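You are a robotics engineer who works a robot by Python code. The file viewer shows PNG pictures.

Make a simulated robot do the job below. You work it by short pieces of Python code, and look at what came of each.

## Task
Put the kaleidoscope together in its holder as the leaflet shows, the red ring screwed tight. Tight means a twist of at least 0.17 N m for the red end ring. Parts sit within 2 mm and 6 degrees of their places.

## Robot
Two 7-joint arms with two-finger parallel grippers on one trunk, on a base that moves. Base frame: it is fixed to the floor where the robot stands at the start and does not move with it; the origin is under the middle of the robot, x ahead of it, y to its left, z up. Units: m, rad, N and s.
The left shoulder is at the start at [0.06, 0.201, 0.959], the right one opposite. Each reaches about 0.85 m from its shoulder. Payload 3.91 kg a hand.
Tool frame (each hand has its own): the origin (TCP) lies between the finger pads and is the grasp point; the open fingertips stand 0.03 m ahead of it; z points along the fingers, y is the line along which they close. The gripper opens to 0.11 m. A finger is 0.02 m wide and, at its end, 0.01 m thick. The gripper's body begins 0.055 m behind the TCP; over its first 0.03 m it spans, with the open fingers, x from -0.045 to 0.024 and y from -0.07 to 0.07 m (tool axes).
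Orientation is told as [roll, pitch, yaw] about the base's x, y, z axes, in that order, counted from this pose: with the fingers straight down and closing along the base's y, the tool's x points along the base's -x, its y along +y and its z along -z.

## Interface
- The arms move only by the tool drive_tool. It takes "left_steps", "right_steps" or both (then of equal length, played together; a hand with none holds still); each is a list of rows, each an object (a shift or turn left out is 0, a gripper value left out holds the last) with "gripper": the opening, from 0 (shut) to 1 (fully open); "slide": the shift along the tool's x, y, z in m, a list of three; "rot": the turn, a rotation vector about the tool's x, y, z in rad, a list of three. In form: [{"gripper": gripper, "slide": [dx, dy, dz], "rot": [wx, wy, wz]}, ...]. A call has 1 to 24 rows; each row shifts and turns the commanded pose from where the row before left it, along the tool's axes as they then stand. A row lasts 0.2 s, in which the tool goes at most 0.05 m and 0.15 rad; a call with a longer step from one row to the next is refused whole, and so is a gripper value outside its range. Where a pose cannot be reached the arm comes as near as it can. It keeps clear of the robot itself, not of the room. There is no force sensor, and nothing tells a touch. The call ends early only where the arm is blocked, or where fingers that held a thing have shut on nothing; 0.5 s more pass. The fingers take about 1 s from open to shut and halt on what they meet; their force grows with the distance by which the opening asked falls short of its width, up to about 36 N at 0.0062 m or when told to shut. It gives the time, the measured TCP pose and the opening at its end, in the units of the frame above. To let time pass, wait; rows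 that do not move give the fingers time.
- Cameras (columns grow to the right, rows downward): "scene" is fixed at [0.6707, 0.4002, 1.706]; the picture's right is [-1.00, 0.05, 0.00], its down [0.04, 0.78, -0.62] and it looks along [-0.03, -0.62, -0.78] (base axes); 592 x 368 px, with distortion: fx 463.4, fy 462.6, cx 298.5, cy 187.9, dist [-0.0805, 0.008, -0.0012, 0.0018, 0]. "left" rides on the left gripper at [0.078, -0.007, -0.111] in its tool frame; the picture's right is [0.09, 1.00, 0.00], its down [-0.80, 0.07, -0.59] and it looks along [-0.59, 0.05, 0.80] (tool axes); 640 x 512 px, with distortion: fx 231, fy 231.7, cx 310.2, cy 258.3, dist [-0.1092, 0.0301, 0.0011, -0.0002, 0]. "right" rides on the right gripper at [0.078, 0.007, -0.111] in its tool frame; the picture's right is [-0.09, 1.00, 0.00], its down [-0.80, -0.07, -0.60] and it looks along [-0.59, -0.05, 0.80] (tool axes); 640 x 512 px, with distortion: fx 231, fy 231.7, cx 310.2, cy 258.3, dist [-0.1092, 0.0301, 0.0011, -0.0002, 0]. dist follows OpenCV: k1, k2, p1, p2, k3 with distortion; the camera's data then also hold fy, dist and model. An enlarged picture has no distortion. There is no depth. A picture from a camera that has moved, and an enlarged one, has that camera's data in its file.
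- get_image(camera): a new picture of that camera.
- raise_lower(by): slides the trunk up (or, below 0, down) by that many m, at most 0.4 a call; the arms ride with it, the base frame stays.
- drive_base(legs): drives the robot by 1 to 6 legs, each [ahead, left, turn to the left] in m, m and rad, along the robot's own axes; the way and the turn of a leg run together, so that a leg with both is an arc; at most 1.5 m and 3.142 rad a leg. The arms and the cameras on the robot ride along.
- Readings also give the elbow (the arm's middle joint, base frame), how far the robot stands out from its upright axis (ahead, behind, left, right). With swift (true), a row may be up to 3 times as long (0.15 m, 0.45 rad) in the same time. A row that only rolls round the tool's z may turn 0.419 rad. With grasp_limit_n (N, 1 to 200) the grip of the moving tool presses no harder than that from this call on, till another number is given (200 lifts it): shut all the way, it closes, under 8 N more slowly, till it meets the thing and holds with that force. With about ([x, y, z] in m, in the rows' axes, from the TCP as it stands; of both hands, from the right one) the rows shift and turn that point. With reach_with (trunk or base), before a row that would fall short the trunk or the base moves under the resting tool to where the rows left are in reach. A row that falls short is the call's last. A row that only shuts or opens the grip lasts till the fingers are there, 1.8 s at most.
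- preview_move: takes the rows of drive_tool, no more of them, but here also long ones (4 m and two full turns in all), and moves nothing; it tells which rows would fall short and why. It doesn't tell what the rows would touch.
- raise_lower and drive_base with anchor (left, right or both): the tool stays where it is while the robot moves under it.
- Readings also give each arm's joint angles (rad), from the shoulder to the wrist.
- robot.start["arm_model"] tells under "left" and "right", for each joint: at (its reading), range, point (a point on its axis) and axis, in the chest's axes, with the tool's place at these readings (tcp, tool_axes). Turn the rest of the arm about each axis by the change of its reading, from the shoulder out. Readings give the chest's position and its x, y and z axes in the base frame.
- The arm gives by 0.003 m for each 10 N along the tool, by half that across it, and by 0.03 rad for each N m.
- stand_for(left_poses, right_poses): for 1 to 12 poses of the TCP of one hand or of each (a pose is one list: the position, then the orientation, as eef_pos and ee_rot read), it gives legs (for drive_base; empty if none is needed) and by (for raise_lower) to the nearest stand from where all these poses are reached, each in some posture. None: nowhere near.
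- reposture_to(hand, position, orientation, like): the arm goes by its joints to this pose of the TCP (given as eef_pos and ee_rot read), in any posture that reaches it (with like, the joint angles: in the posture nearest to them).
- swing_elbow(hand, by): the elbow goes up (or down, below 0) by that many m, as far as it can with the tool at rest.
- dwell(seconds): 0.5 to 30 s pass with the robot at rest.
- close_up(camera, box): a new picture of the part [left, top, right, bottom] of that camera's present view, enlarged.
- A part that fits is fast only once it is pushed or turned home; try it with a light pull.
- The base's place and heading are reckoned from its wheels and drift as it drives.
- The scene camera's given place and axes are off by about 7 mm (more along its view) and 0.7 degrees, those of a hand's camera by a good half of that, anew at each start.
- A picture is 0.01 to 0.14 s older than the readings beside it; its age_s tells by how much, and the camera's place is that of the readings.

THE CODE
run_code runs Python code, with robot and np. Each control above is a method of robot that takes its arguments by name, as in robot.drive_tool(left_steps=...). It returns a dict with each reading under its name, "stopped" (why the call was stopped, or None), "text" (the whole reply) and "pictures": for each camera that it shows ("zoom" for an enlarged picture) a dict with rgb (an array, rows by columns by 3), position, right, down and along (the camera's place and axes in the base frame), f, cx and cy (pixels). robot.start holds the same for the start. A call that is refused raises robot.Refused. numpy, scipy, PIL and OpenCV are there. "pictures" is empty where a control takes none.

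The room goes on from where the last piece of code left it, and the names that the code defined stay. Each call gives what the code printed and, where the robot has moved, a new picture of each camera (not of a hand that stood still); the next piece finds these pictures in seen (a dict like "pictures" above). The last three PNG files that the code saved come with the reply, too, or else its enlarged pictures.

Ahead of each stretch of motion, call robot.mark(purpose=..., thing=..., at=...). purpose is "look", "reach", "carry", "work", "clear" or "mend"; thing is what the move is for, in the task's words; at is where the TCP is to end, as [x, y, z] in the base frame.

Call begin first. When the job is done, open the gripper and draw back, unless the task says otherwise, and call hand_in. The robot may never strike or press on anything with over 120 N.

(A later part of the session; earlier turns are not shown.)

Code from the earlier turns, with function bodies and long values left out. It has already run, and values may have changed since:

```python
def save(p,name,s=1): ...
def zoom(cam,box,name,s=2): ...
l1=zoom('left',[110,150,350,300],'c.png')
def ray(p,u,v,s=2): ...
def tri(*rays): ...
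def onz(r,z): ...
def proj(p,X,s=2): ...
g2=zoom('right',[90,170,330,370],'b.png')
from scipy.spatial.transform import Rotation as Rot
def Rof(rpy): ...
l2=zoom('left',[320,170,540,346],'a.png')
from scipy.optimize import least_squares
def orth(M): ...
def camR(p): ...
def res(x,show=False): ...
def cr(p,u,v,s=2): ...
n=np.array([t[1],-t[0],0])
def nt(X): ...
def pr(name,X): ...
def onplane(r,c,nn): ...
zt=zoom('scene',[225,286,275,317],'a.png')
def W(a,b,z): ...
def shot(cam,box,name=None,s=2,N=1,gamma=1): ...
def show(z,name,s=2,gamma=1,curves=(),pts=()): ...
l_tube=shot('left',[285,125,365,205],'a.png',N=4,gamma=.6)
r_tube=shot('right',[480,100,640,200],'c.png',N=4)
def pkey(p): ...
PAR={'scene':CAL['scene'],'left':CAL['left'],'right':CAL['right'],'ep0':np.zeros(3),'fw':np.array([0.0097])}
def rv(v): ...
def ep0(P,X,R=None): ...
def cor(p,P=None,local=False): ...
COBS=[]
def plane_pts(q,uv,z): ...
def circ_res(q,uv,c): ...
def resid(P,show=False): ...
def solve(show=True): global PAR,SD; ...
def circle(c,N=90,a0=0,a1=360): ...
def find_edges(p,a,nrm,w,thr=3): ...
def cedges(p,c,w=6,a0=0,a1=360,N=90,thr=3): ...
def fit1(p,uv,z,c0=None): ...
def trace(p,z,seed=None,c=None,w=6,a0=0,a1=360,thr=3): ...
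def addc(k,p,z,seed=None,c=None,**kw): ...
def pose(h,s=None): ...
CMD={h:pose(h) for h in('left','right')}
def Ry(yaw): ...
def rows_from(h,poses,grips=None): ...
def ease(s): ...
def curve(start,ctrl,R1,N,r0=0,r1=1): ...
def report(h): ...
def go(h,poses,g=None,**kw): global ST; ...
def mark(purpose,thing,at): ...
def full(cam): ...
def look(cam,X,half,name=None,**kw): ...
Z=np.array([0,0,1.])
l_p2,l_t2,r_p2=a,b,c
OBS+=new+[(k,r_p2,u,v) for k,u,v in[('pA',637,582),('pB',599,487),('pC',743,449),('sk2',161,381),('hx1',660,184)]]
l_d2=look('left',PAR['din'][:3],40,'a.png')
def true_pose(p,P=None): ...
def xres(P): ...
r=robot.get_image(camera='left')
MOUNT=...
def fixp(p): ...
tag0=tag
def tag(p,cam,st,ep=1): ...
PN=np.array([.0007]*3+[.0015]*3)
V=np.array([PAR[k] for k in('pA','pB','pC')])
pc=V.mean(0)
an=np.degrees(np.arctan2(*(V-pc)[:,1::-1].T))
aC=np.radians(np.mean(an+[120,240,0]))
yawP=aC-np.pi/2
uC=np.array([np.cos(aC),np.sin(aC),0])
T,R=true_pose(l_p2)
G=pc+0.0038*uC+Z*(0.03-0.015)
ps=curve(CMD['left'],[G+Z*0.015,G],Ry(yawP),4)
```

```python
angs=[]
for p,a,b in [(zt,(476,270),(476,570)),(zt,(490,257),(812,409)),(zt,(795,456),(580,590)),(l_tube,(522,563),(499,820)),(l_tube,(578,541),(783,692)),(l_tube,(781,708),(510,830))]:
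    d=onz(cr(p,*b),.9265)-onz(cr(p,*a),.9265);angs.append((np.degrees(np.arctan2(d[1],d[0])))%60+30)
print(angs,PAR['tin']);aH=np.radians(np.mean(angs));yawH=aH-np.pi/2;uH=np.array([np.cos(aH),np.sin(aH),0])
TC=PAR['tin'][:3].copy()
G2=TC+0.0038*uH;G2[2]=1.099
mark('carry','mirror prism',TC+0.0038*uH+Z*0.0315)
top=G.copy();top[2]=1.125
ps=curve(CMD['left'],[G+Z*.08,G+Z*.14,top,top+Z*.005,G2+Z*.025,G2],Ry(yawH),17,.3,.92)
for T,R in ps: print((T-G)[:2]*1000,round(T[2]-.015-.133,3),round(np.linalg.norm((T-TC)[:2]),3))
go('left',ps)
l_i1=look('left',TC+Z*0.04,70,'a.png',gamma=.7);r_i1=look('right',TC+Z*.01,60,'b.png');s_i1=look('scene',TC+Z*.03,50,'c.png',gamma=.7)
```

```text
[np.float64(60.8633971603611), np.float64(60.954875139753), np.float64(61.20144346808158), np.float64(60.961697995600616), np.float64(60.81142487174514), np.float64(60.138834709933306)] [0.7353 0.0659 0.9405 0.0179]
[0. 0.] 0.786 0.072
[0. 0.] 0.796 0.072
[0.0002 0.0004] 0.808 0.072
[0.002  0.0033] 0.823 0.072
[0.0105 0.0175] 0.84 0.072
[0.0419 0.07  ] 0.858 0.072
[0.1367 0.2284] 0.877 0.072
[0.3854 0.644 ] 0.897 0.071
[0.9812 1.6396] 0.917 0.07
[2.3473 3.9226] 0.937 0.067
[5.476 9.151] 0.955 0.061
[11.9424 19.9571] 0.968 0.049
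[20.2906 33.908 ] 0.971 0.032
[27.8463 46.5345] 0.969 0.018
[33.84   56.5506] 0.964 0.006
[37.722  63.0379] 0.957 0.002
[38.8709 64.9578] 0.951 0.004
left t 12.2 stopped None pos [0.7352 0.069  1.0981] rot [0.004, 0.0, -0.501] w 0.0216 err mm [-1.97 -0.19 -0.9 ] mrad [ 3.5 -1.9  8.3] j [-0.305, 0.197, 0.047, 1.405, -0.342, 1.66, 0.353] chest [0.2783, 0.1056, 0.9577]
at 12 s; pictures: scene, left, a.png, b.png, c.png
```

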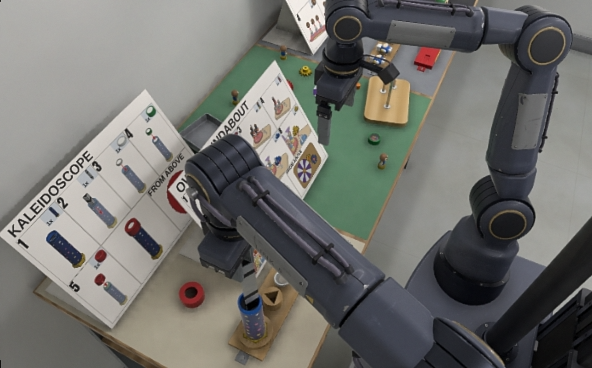

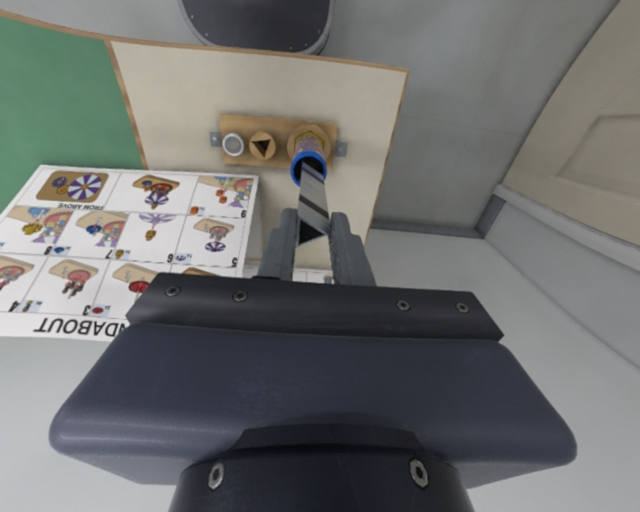

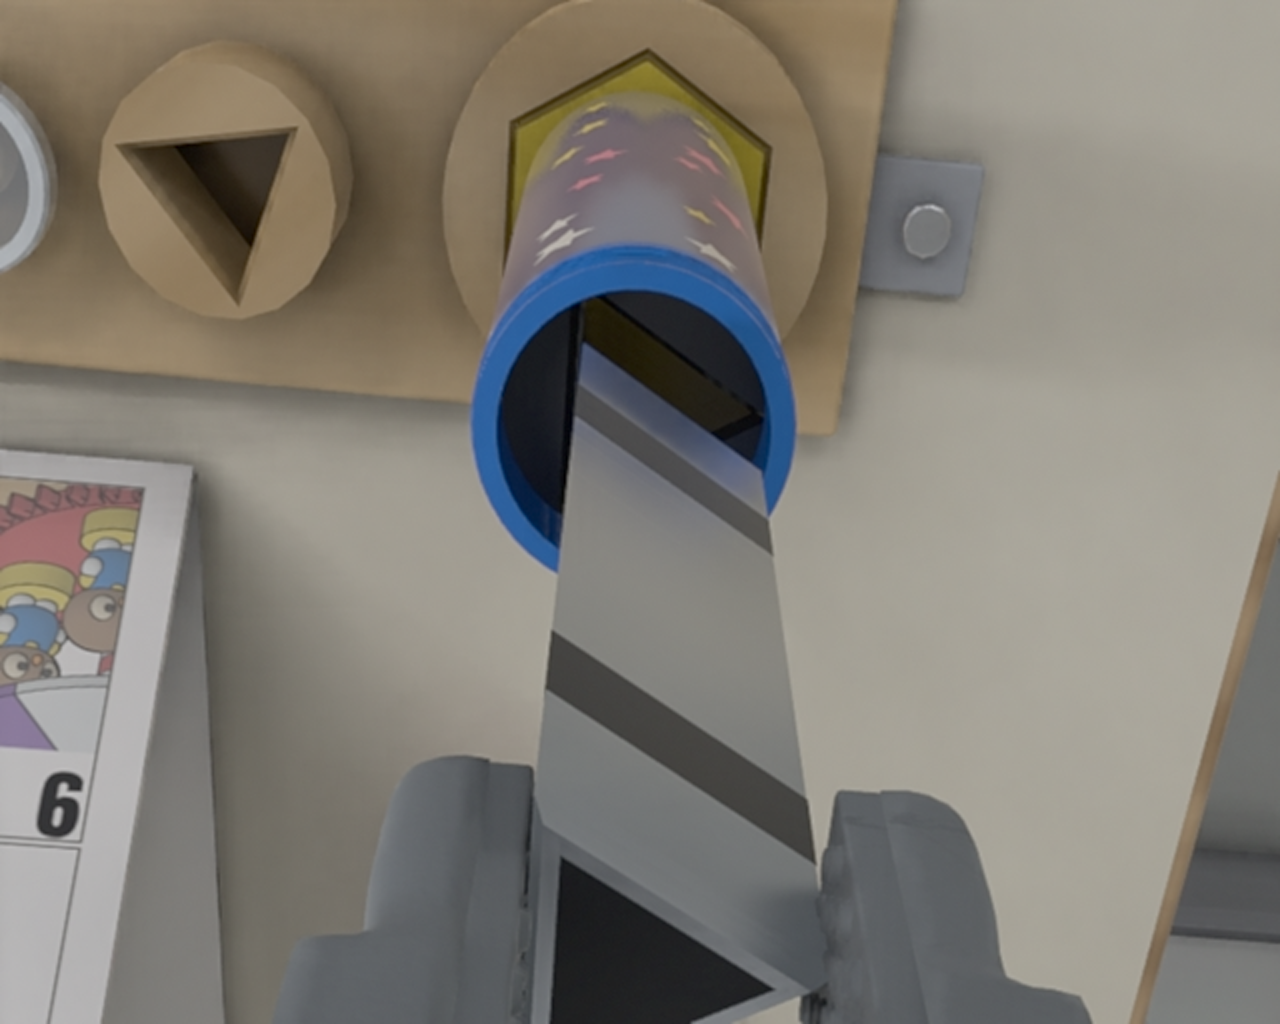

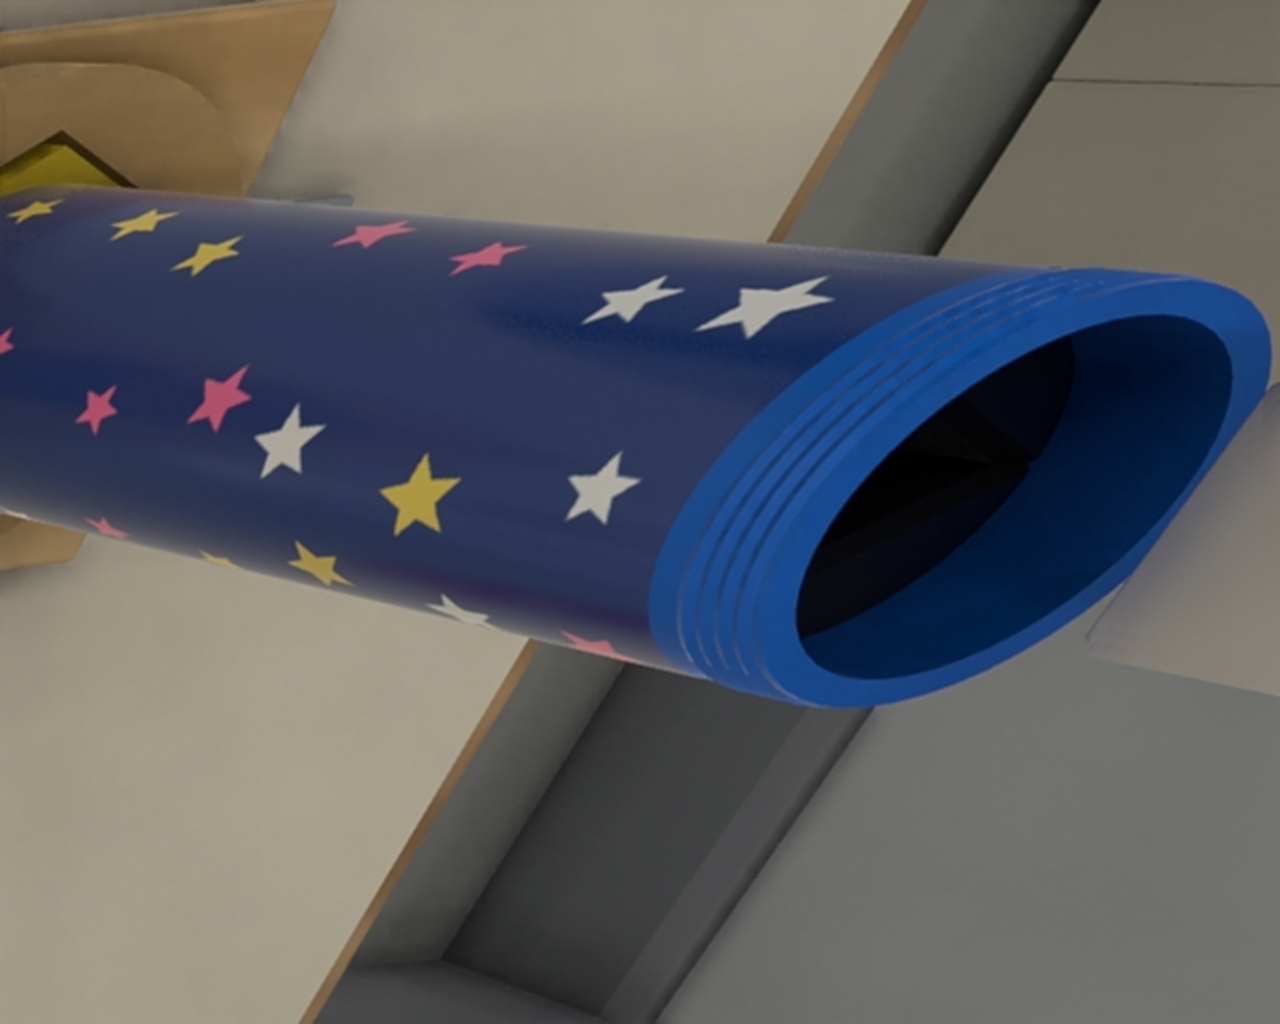

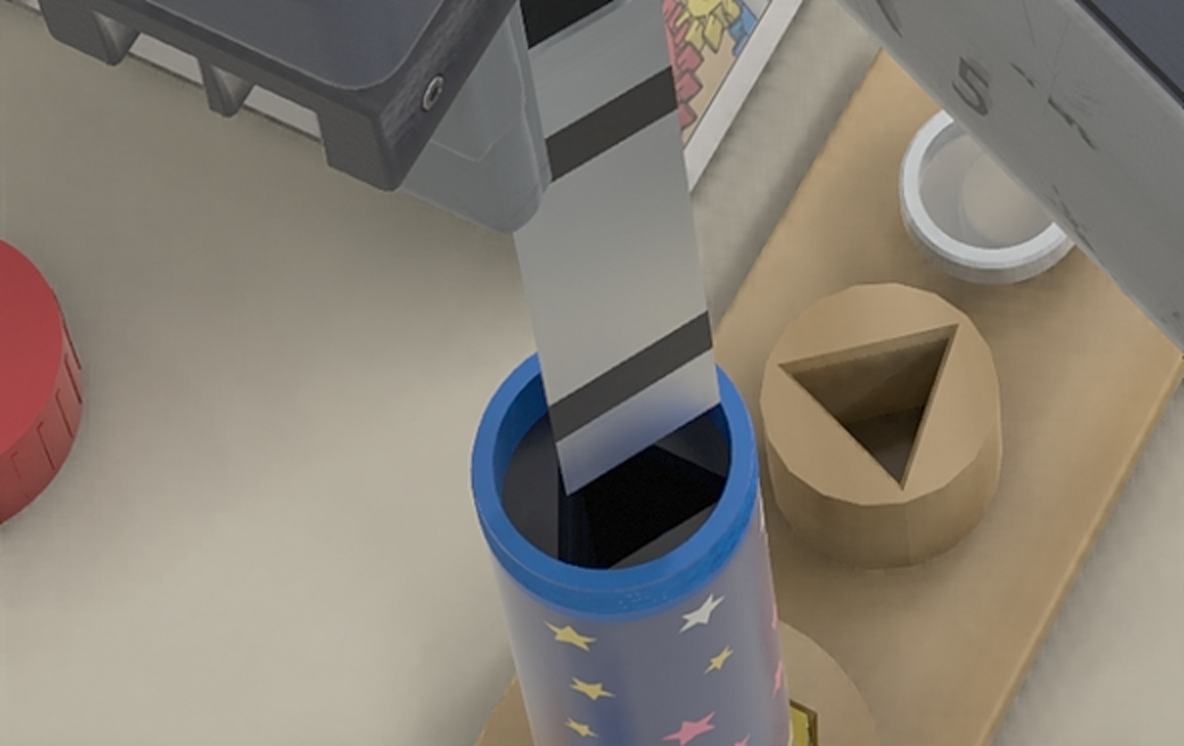

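```python
def resect(p,pts=(),circs=(),keep=True):
    k=pkey(p);PAR.setdefault(k,np.zeros(6));cs=[]
    for name,kw in circs:
        c,uv=trace(p,PAR[name][2],c=PAR[name],**kw);cs.append((name,p,uv))
    def f(e):
        P=dict(PAR);P[k]=e;q=cor(p,P);r=[e/PN]
        for nme,u,v in pts: r.append((proj(q,P[nme])[0]-[u,v])/1.2)
        for nme,_,uv in cs: r.append(circ_res(q,uv,P[nme])*4/np.sqrt(len(uv)))
        return np.concatenate(r)
    s=least_squares(f,PAR[k],x_scale=1e-3);PAR[k]=s.x;print('resect',(s.x*1000).round(2),'cost',round(2*s.cost,1),s.fun[6:6+2*len(pts)].round(1))
    if keep: OBS.extend([(a,p,u,v) for a,u,v in pts]);COBS.extend(cs)
    return true_pose(p)
pts=[('sk2',116,145),('sk1',298,127),('sk3',239,307),('hx1',649,48),('hx2',773,149),('hx3',509,122),('screwB',927,231),('lc',193,465)]
resect(l_i1,pts,keep=False)
T,R=resect(l_i1,pts,[('tin',dict(a0=60,a1=290))])
print('true',T,'cmd',CMD['left'][0],Rot.from_matrix(R@CMD['left'][1].T).as_rotvec())
# prism model: x = centre of top(3), tilt(2), angle, band depths(4), length
PO=[(l_i1,120,'k',561,856),(l_i1,0,'k',776,989),(l_i1,120,0,546,687),(l_i1,120,1,552,631),(l_i1,0,0,816,865),(l_i1,0,1,808,800),(l_i1,120,2,573,413),(l_i1,120,3,577,381),(l_i1,0,2,774,556),(l_i1,0,3,769,518),
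(s_i1,120,0,672,65),(s_i1,120,1,679,109),(s_i1,120,2,708,309),(s_i1,120,3,714,347),(s_i1,0,2,548,406),(s_i1,0,3,556,444),(r_i1,120,4,1281,376),(r_i1,240,4,1089,639)][:-2]
def ppt(x,a,b):
    r,d=(0.01086,0) if b=='k' else (x[10],x[6+b]);a=np.radians(a)+x[5]
    return x[:3]+rv([x[3],x[4],0])@np.array([r*np.cos(a),r*np.sin(a),-d])
def f(x): return np.concatenate([proj(cor(p),ppt(x,a,b))[0]-[u,v] for p,a,b,u,v in PO]+[[(x[6]-.0205)/.001,(x[7]-x[6]-.012)/.0005,(x[9]-x[8]-.012)/.0005,(x[2]-(T[2]-.015))/.001]])
s=least_squares(f,np.r_[TC[:2],1.084,0,0,aH,.02,.032,.095,.107,.0153],x_scale=1e-3);x=s.x
print(x,s.fun.round(1));print('sd',np.sqrt(np.diag(np.linalg.inv(s.jac.T@s.jac)))*1000)
Lp=x[6]+x[9];bot=x[:3]+rv([x[3],x[4],0])@(-Z*Lp);print('L',Lp,'top-TC',(x[:3]-TC)*1000,'bot-TC',(bot-TC)*1000,np.degrees(x[5]-aH))
hc=np.mean([PAR['hx2']+PAR['hx3']-PAR['hx1']],0);print('hex centre',hc,TC)
cs=[np.array([bot+0.0153*np.array([np.cos(x[5]+a),np.sin(x[5]+a),0])+Z*d for d in np.linspace(0,.02,11)]) for a in np.radians([0,120,240])]
show(r_i1,'a.png',curves=cs+[circle(PAR['tin'],40)])
```

```text
resect [-0.48  0.93  0.64  1.02  0.21 -0.11] cost 11.1 [-0.7 -0.1 -0.7  0.1  0.4 -0.3  0.5  0.2 -0.2 -1.6  0.9 -0.3  0.4  1.2
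 -0.3  0.9]
left [735.22  65.72 940.53  17.83] 90 0.17
resect [-0.41  1.23  0.81  0.19  0.49 -0.15] cost 12.7 [-0.6 -0.1 -0.8  0.1  0.4 -0.4  0.3  0.3 -0.5 -1.6  0.8 -0.2  0.2  1.3
 -0.2  0.7]
true [0.735  0.0697 1.0993] cmd [0.7372 0.0692 1.099 ] [ 0.0031 -0.0016  0.0074]
[0.7334 0.0667 1.0836 0.0075 0.0052 1.0662 0.0201 0.0319 0.0924 0.1048
 0.0152] [-0.4 -0.6  0.7  0.6 -1.   0.1 -0.9 -1.7  1.1 -0.1  0.   0.3  1.2  0.8
  0.6  0.4 -0.5 -0.1 -0.8  0.7 -1.1  0.5 -1.5 -1.1  0.7  0.3  0.7  0.4
  0.6  0.4  0.6 -0.3 -0.4 -0.4  0.7 -0.7]
sd [0.1158 0.0662 0.2544 0.9859 1.3399 2.1135 0.1574 0.1752 0.331  0.364
 0.0384]
L 0.12482717065284915 top-TC [ -1.9461   0.8078 143.0607] bot-TC [-2.595   1.7459 18.2388] 0.26402337738390746
hex centre [0.7351 0.0658 0.7992] [0.7353 0.0659 0.9405]
at 12 s; pictures: a.png
```

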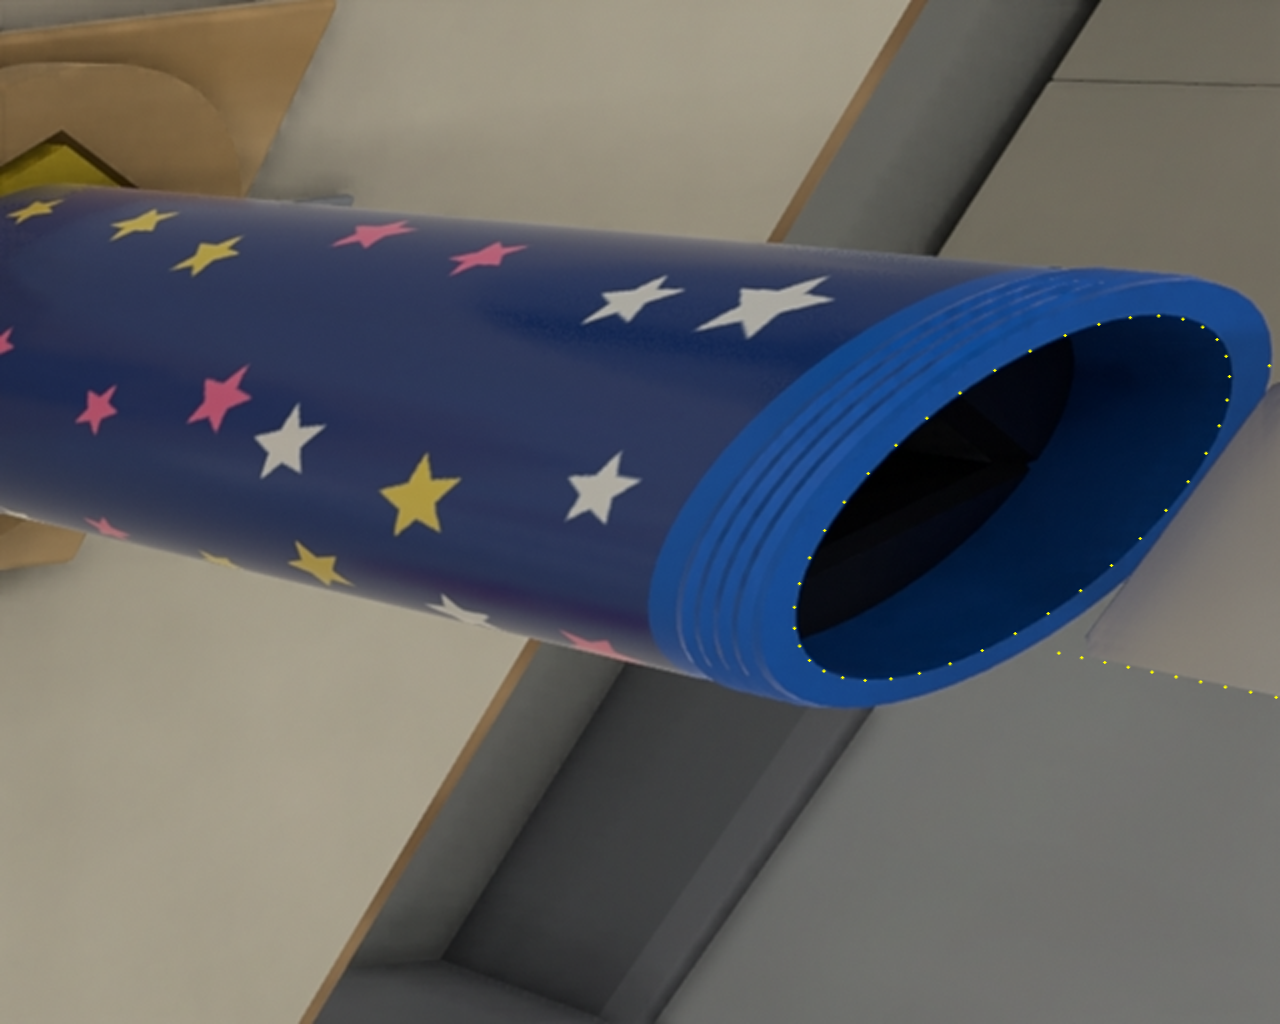

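```python
Rp=rv([x[3],x[4],0])@rv([0,0,x[5]-aH])
Rt=Rp.T@R; off=Rp.T@(T-x[:3])   # TCP relative to prism top when upright
print(off)
CMD['left']=(T,R)
def tcp_for_top(z): return np.r_[TC[:2],z]+off
g=tcp_for_top(0.9315+0.124)
go('left',curve(CMD['left'],[g+Z*.02,g+Z*.015,g],Rt,5,0,.5))
l_i2=look('left',TC+Z*0.04,70,'a.png',gamma=.7);r_i2=look('right',TC+Z*.01,60,'b.png');s_i2=look('scene',TC+Z*.04,50,'c.png',gamma=.7)
```

```text
[0.0016 0.0031 0.0157]
left t 13.5 stopped None pos [0.7386 0.0692 1.0708] rot [-0.001, -0.011, -0.512] w 0.0216 err mm [ 1.69  0.19 -0.43] mrad [-1.7 -2.4 -5.6] j [-0.284, 0.194, 0.038, 1.491, -0.342, 1.56, 0.344] chest [0.2783, 0.1056, 0.9576]
at 14 s; pictures: scene, left, a.png, b.png, c.png
```

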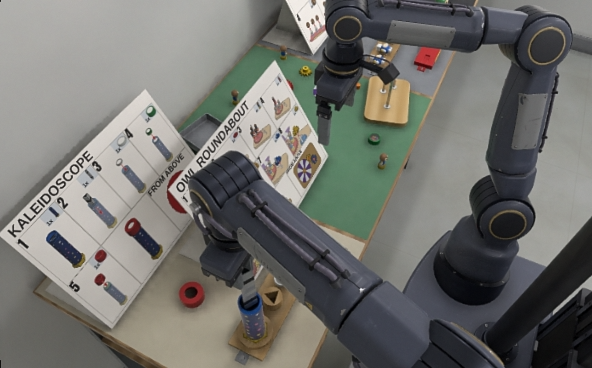

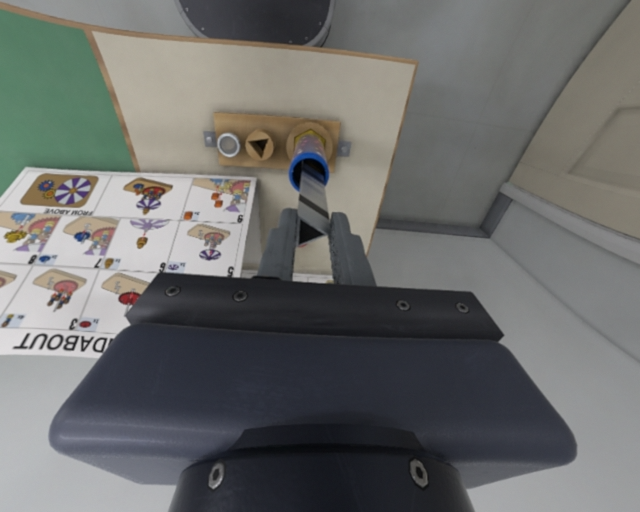

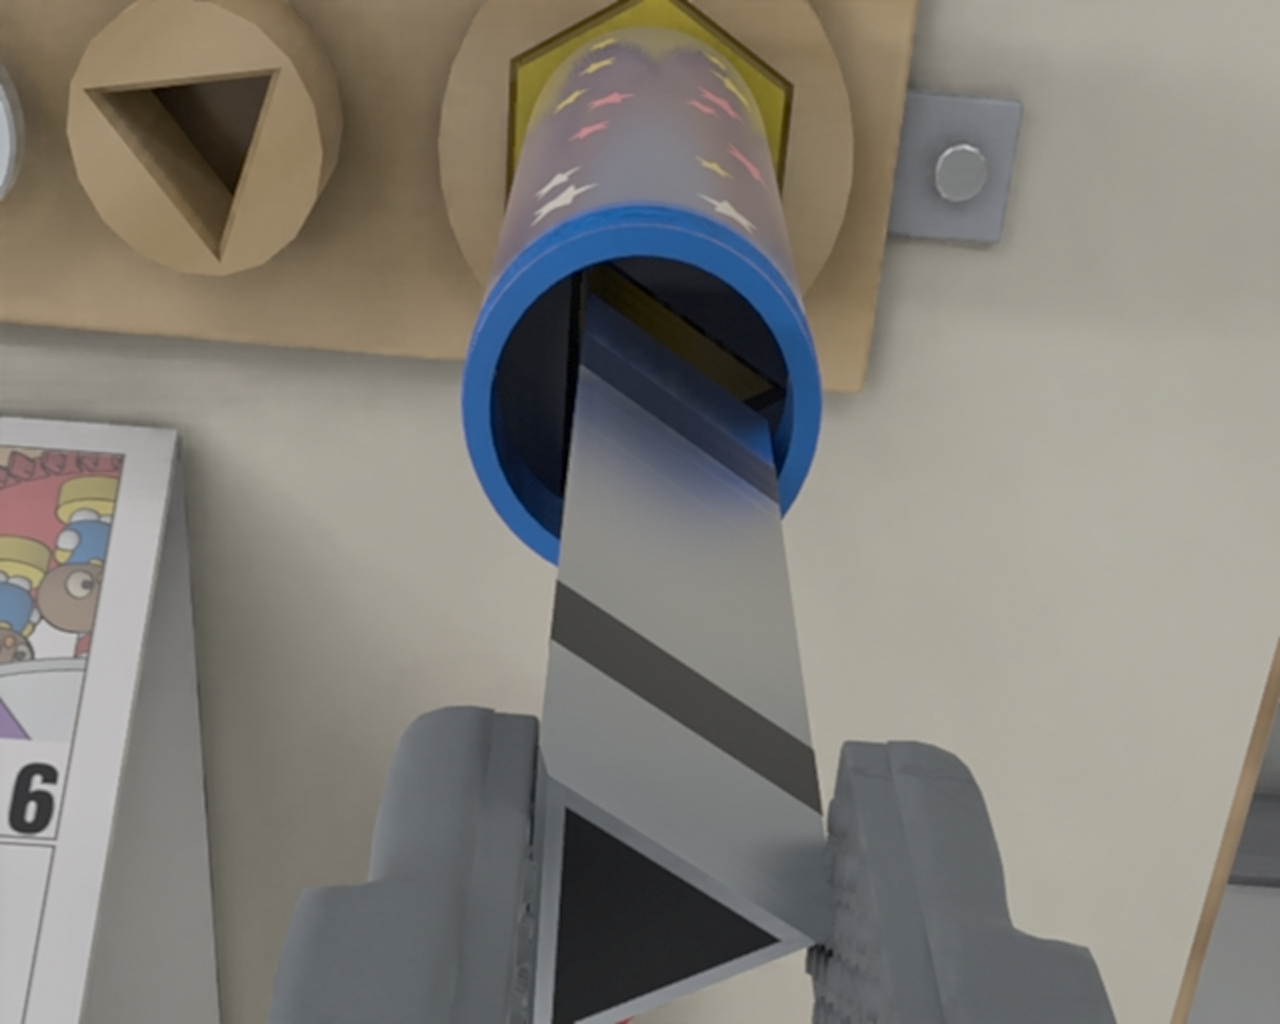

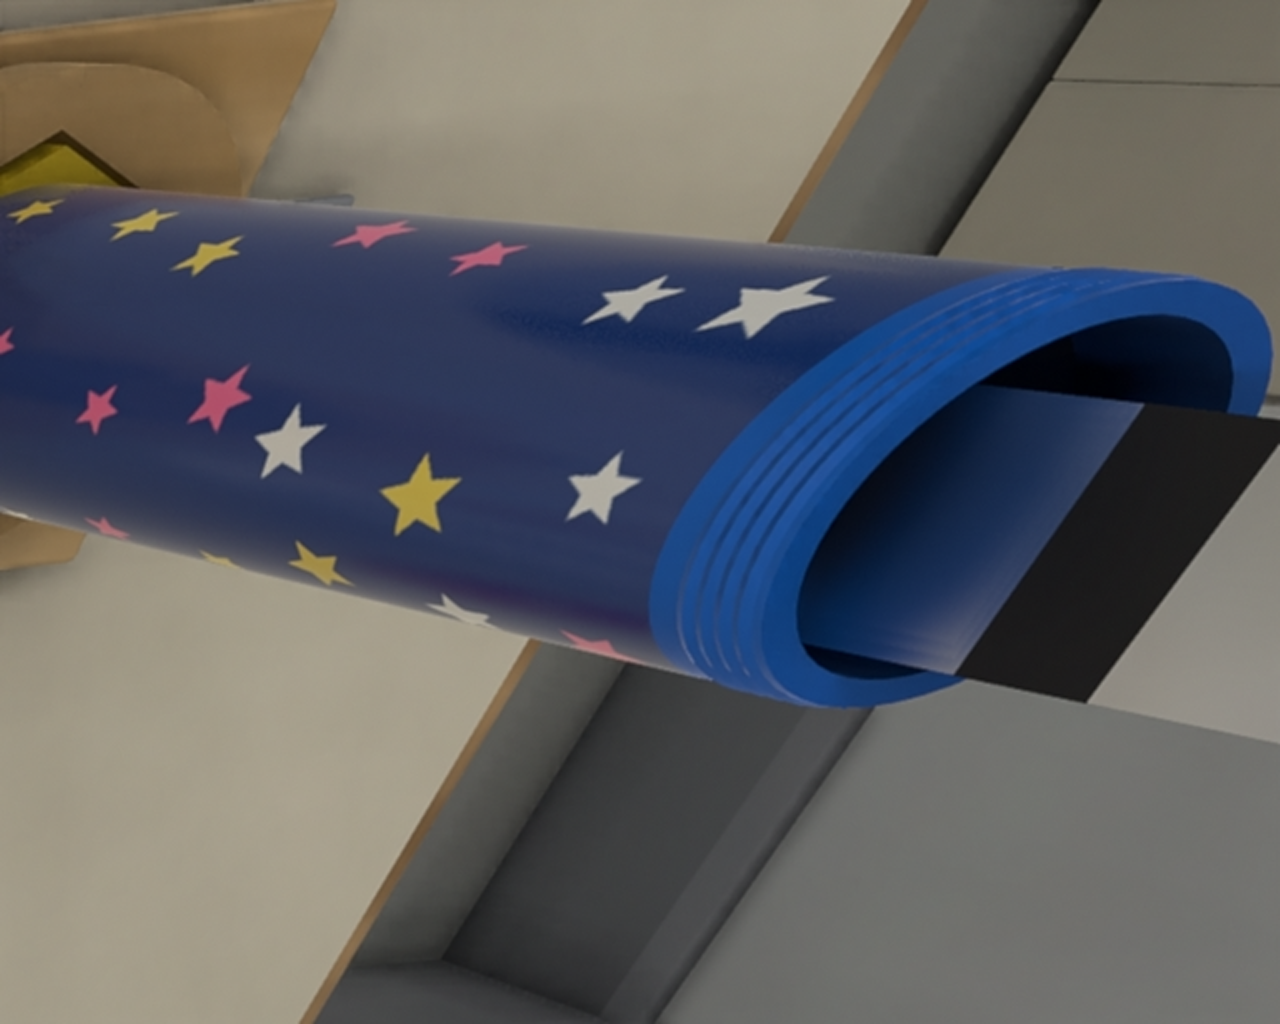

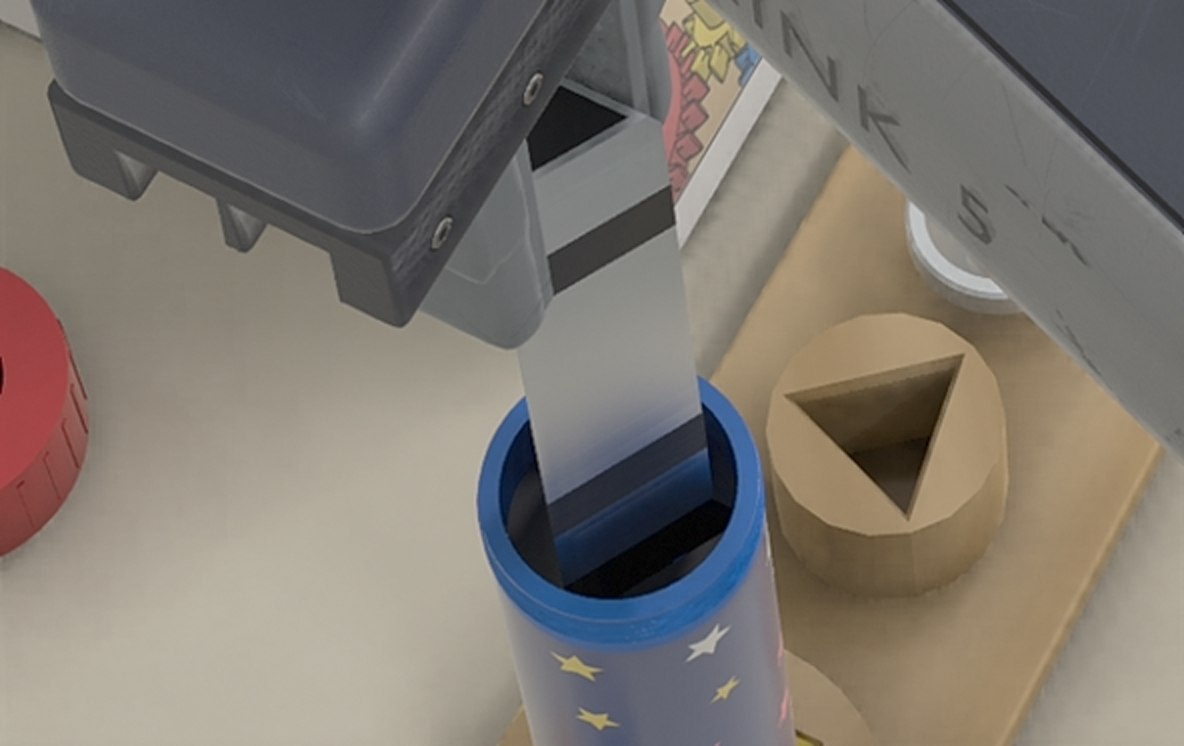

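```python
pts=[('sk2',84,90),('sk1',280,69),('sk3',219,262),('hx2',795,83),('hx3',510,59),('screwB',961,172),('lc',176,429)]
resect(l_i2,pts,keep=False)
T,R=resect(l_i2,pts,[('tin',dict(a0=70,a1=290))])
print('true',T,'cmd',CMD['left'][0],Rot.from_matrix(R@CMD['left'][1].T).as_rotvec())
resect(r_i2,[('hx1',62,129)],[('tin',dict(a0=100,a1=290))])
trace(s_i2,TC[2],c=PAR['tin'],a0=-10,a1=200)
PO=[(l_i2,120,'k',566,806),(l_i2,0,'k',782,941),(l_i2,120,0,551,638),(l_i2,120,1,557,581),(l_i2,0,0,821,816),(l_i2,0,1,813,750),(l_i2,120,2,578,364),(l_i2,0,2,779,507),
(s_i2,120,0,668,184),(s_i2,120,1,675,225),(s_i2,120,2,702,412),(s_i2,0,2,547,504),(s_i2,120,'k',628,116),(r_i2,120,3,1144,403),(r_i2,240,3,955,674),(r_i2,240,2,1085,702)]
s=least_squares(f,np.r_[TC[:2],1.056,0,0,aH,.02,.032,.092,.104,.0153],x_scale=1e-3);x=s.x
print(x,s.fun.round(1))
Lp=x[6]+x[9];bot=x[:3]+rv([x[3],x[4],0])@(-Z*Lp);print('L',Lp,'top-TC',(x[:3]-TC)*1000,'bot-TC',(bot-TC)*1000,np.degrees(x[5]-aH))
Rp=rv([x[3],x[4],0])@rv([0,0,x[5]-aH]);print(Rp.T@(T-x[:3]))
```

```text
resect [-0.65  0.38 -0.11  0.42  0.23 -0.02] cost 6.8 [-0.5 -0.5 -0.6 -0.9  1.3  0.1 -0.9  0.   0.1 -0.2  0.2  0.5  0.5  0.8]
left [735.45  65.75 940.53  17.85] 89 0.24
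resect [-0.92  0.58 -0.08 -0.23 -0.68  0.18] cost 8.4 [-0.5 -0.3 -0.7 -0.7  1.3  0.2 -0.9  0.2  0.1 -0.1  0.1  0.6  0.5  0.7]
true [0.7375 0.0688 1.0717] cmd [0.7369 0.069  1.0712] [-0.0014 -0.0037 -0.006 ]
right [735.42  66.12 940.53  17.91] 90 0.18
resect [ 0.11  0.08 -0.2  -0.29 -0.13 -0.12] cost 0.8 [0.1 0. ]
scene [735.4   65.79 940.53  17.87] 90 0.17
[ 0.7359  0.0657  1.0562 -0.0026 -0.0051  1.0573  0.0201  0.032   0.0928
  0.1048  0.015 ] [-0.9  0.7  0.9  0.4 -0.7  1.3 -0.6 -0.2  0.4 -0.2 -0.9  0.4  1.3  0.4
 -1.5 -1.8  1.8  1.6  0.5  0.2  0.1  0.6  0.4  1.1  0.8  2.   1.4  1.2
 -1.9  0.6  0.8  0.6 -0.4 -0.2 -0.  -0.5]
L 0.12487316008706142 top-TC [  0.5544  -0.1649 115.6985] bot-TC [ 1.1905 -0.4905 -9.1727] -0.2441042310232702
[0.0017 0.0031 0.0155]
at 14 s; pictures: none, as the robot has not moved
```

```python
Rt=rv(-0.75*np.array([x[3],x[4],x[5]-aH]))@R;off=Rp.T@(T-x[:3])
CMD['left']=(T,R)
g=tcp_for_top(1.015)
go('left',curve(CMD['left'],[g+Z*.04,g+Z*.038,g],Rt,8,0,.12))
l_i3=look('left',TC+Z*0.02,80,'a.png',gamma=.7);r_i3=look('right',TC+Z*.01,60,'b.png');s_i3=look('scene',TC+Z*.03,50,'c.png',gamma=.7)
```

```text
left t 15.4 stopped None pos [0.7383 0.0686 1.0304] rot [-0.001, -0.011, -0.512] w 0.0216 err mm [ 1.27 -0.36 -0.09] mrad [-2.3 -2.5 -2.8] j [-0.26, 0.201, 0.024, 1.607, -0.347, 1.431, 0.349] chest [0.2783, 0.1057, 0.9577]
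at 15 s; pictures: scene, left, a.png, b.png, c.png
```

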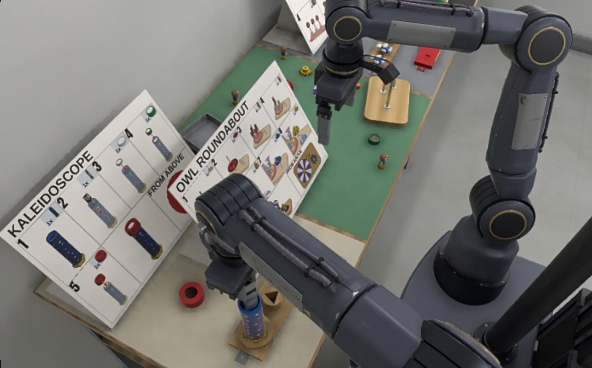

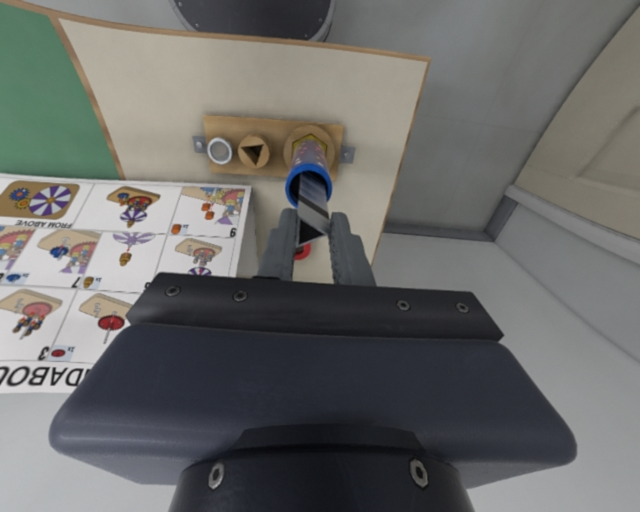

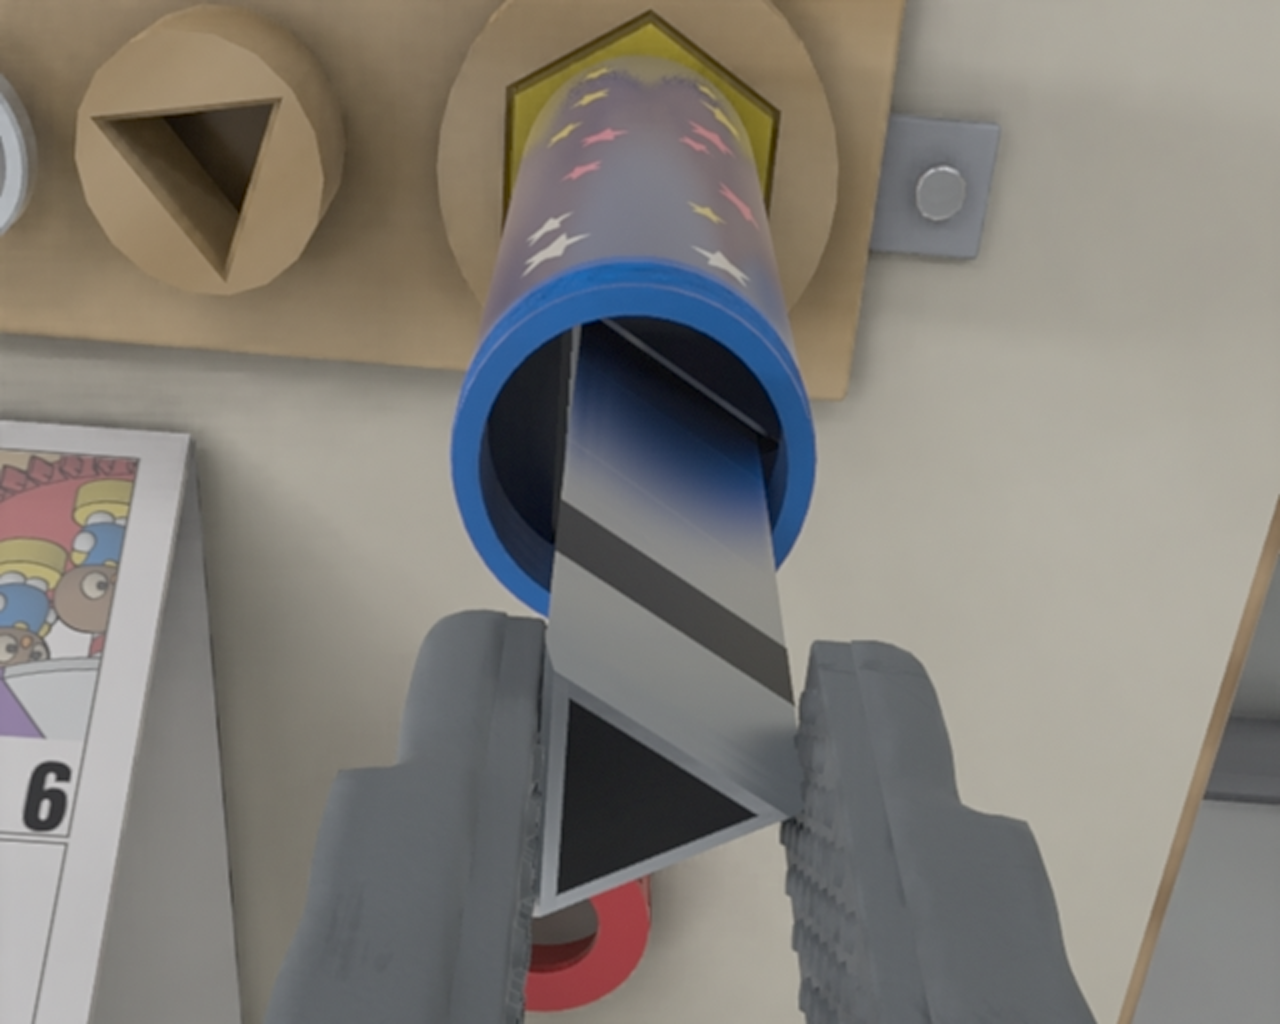

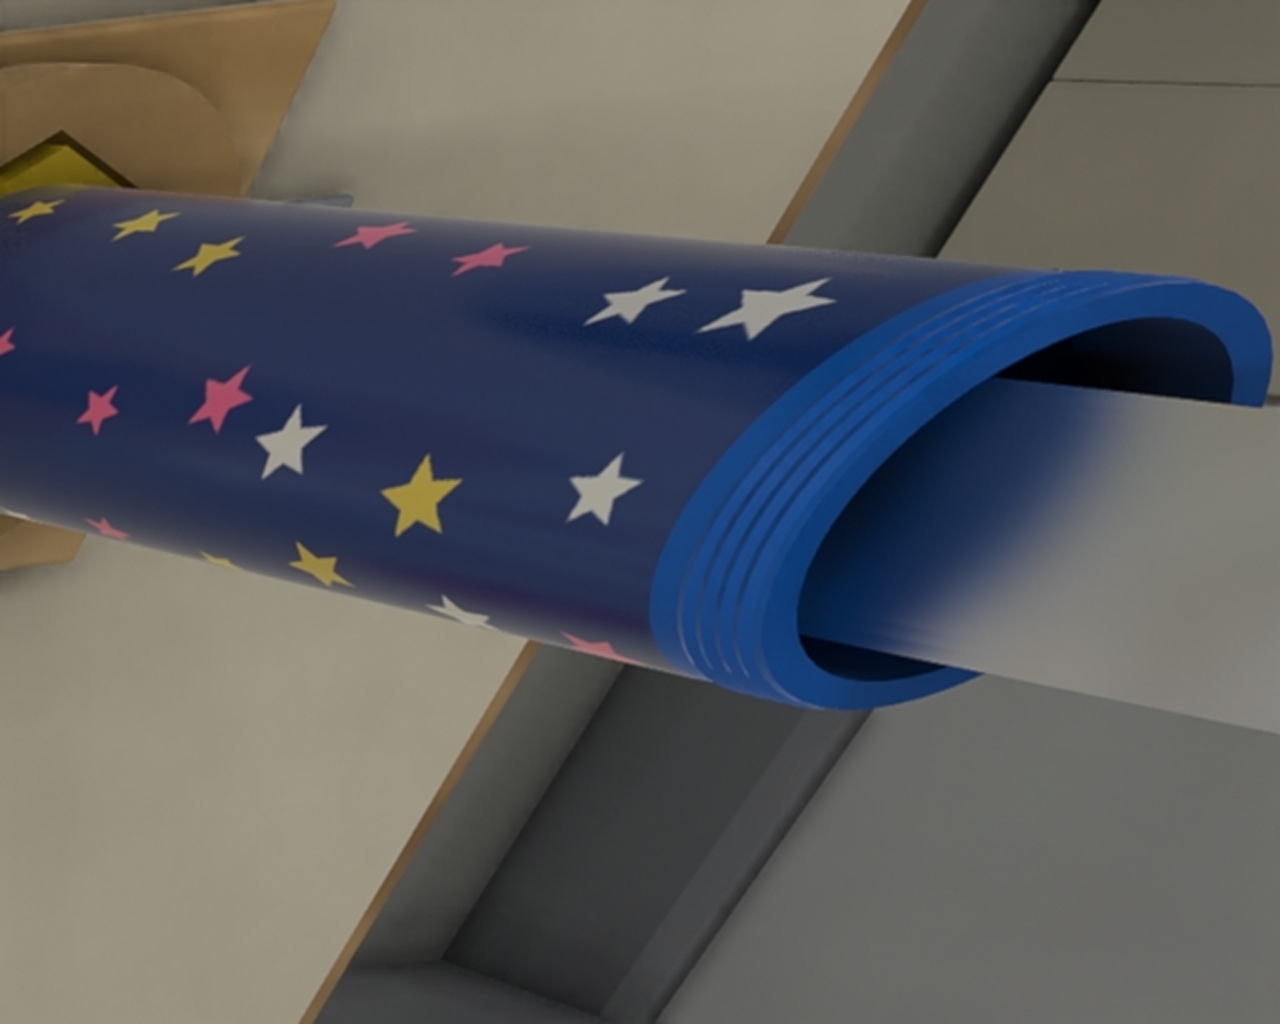

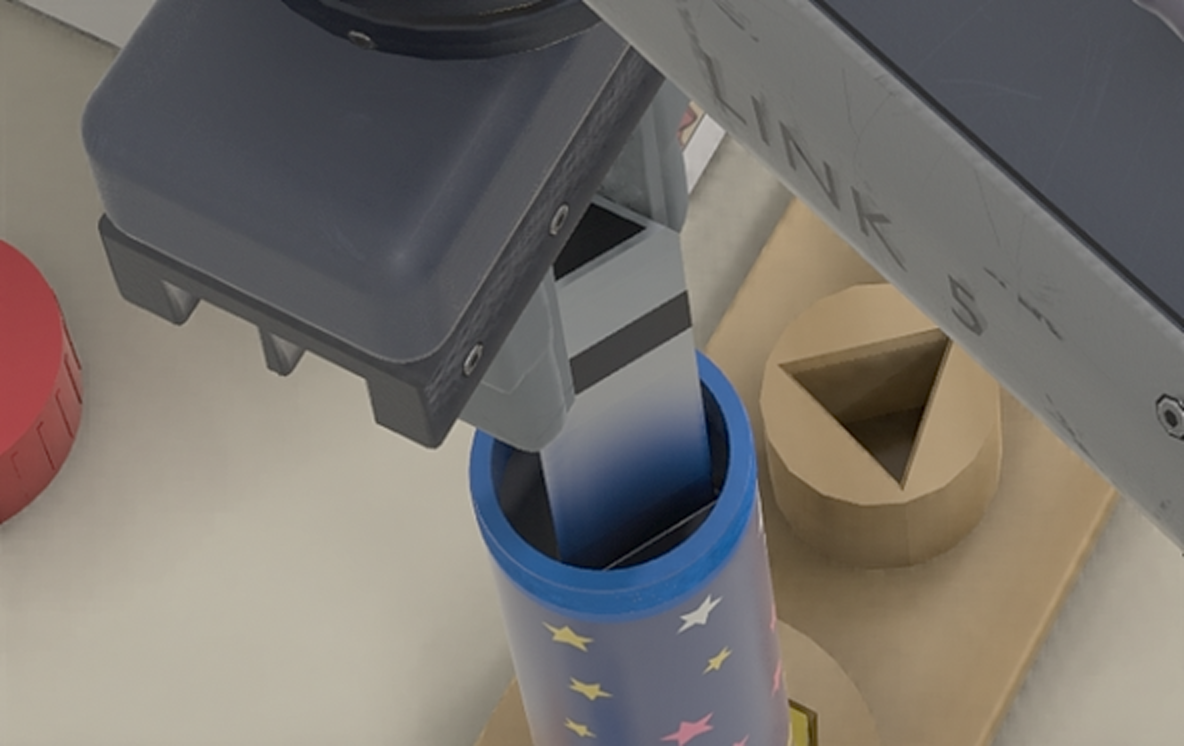

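```python
g=CMD['left'][0].copy()-0.0006*n;g[2]=0.9720
go('left',curve(CMD['left'],[g+Z*.05,g],Rt,7))
r_i4=look('right',TC+Z*.01,60,'c.png')
mark('clear','mirror prism',g)
go('left',[CMD['left']],0.26)
l_i5=look('left',TC,70,'a.png',gamma=.6);r_i5=look('right',TC+Z*.01,60,'b.png',gamma=.6)
```

```text
left t 17.3 stopped None pos [0.7373 0.0685 0.9721] rot [-0.001, -0.011, -0.512] w 0.0216 err mm [ 0.79 -0.75  0.1 ] mrad [-2.3 -2.5 -2.8] j [-0.227, 0.239, 0.003, 1.745, -0.363, 1.25, 0.361] chest [0.2782, 0.1057, 0.9577]
left t 18.0 stopped None pos [0.7369 0.0685 0.9721] rot [-0.001, -0.009, -0.512] w 0.0287 err mm [ 0.39 -0.75  0.1 ] mrad [-1.3 -0.7 -2.8] j [-0.227, 0.239, 0.003, 1.747, -0.363, 1.25, 0.361] chest [0.2782, 0.1057, 0.9577]
at 18 s; pictures: scene, left, c.png, a.png, b.png
```

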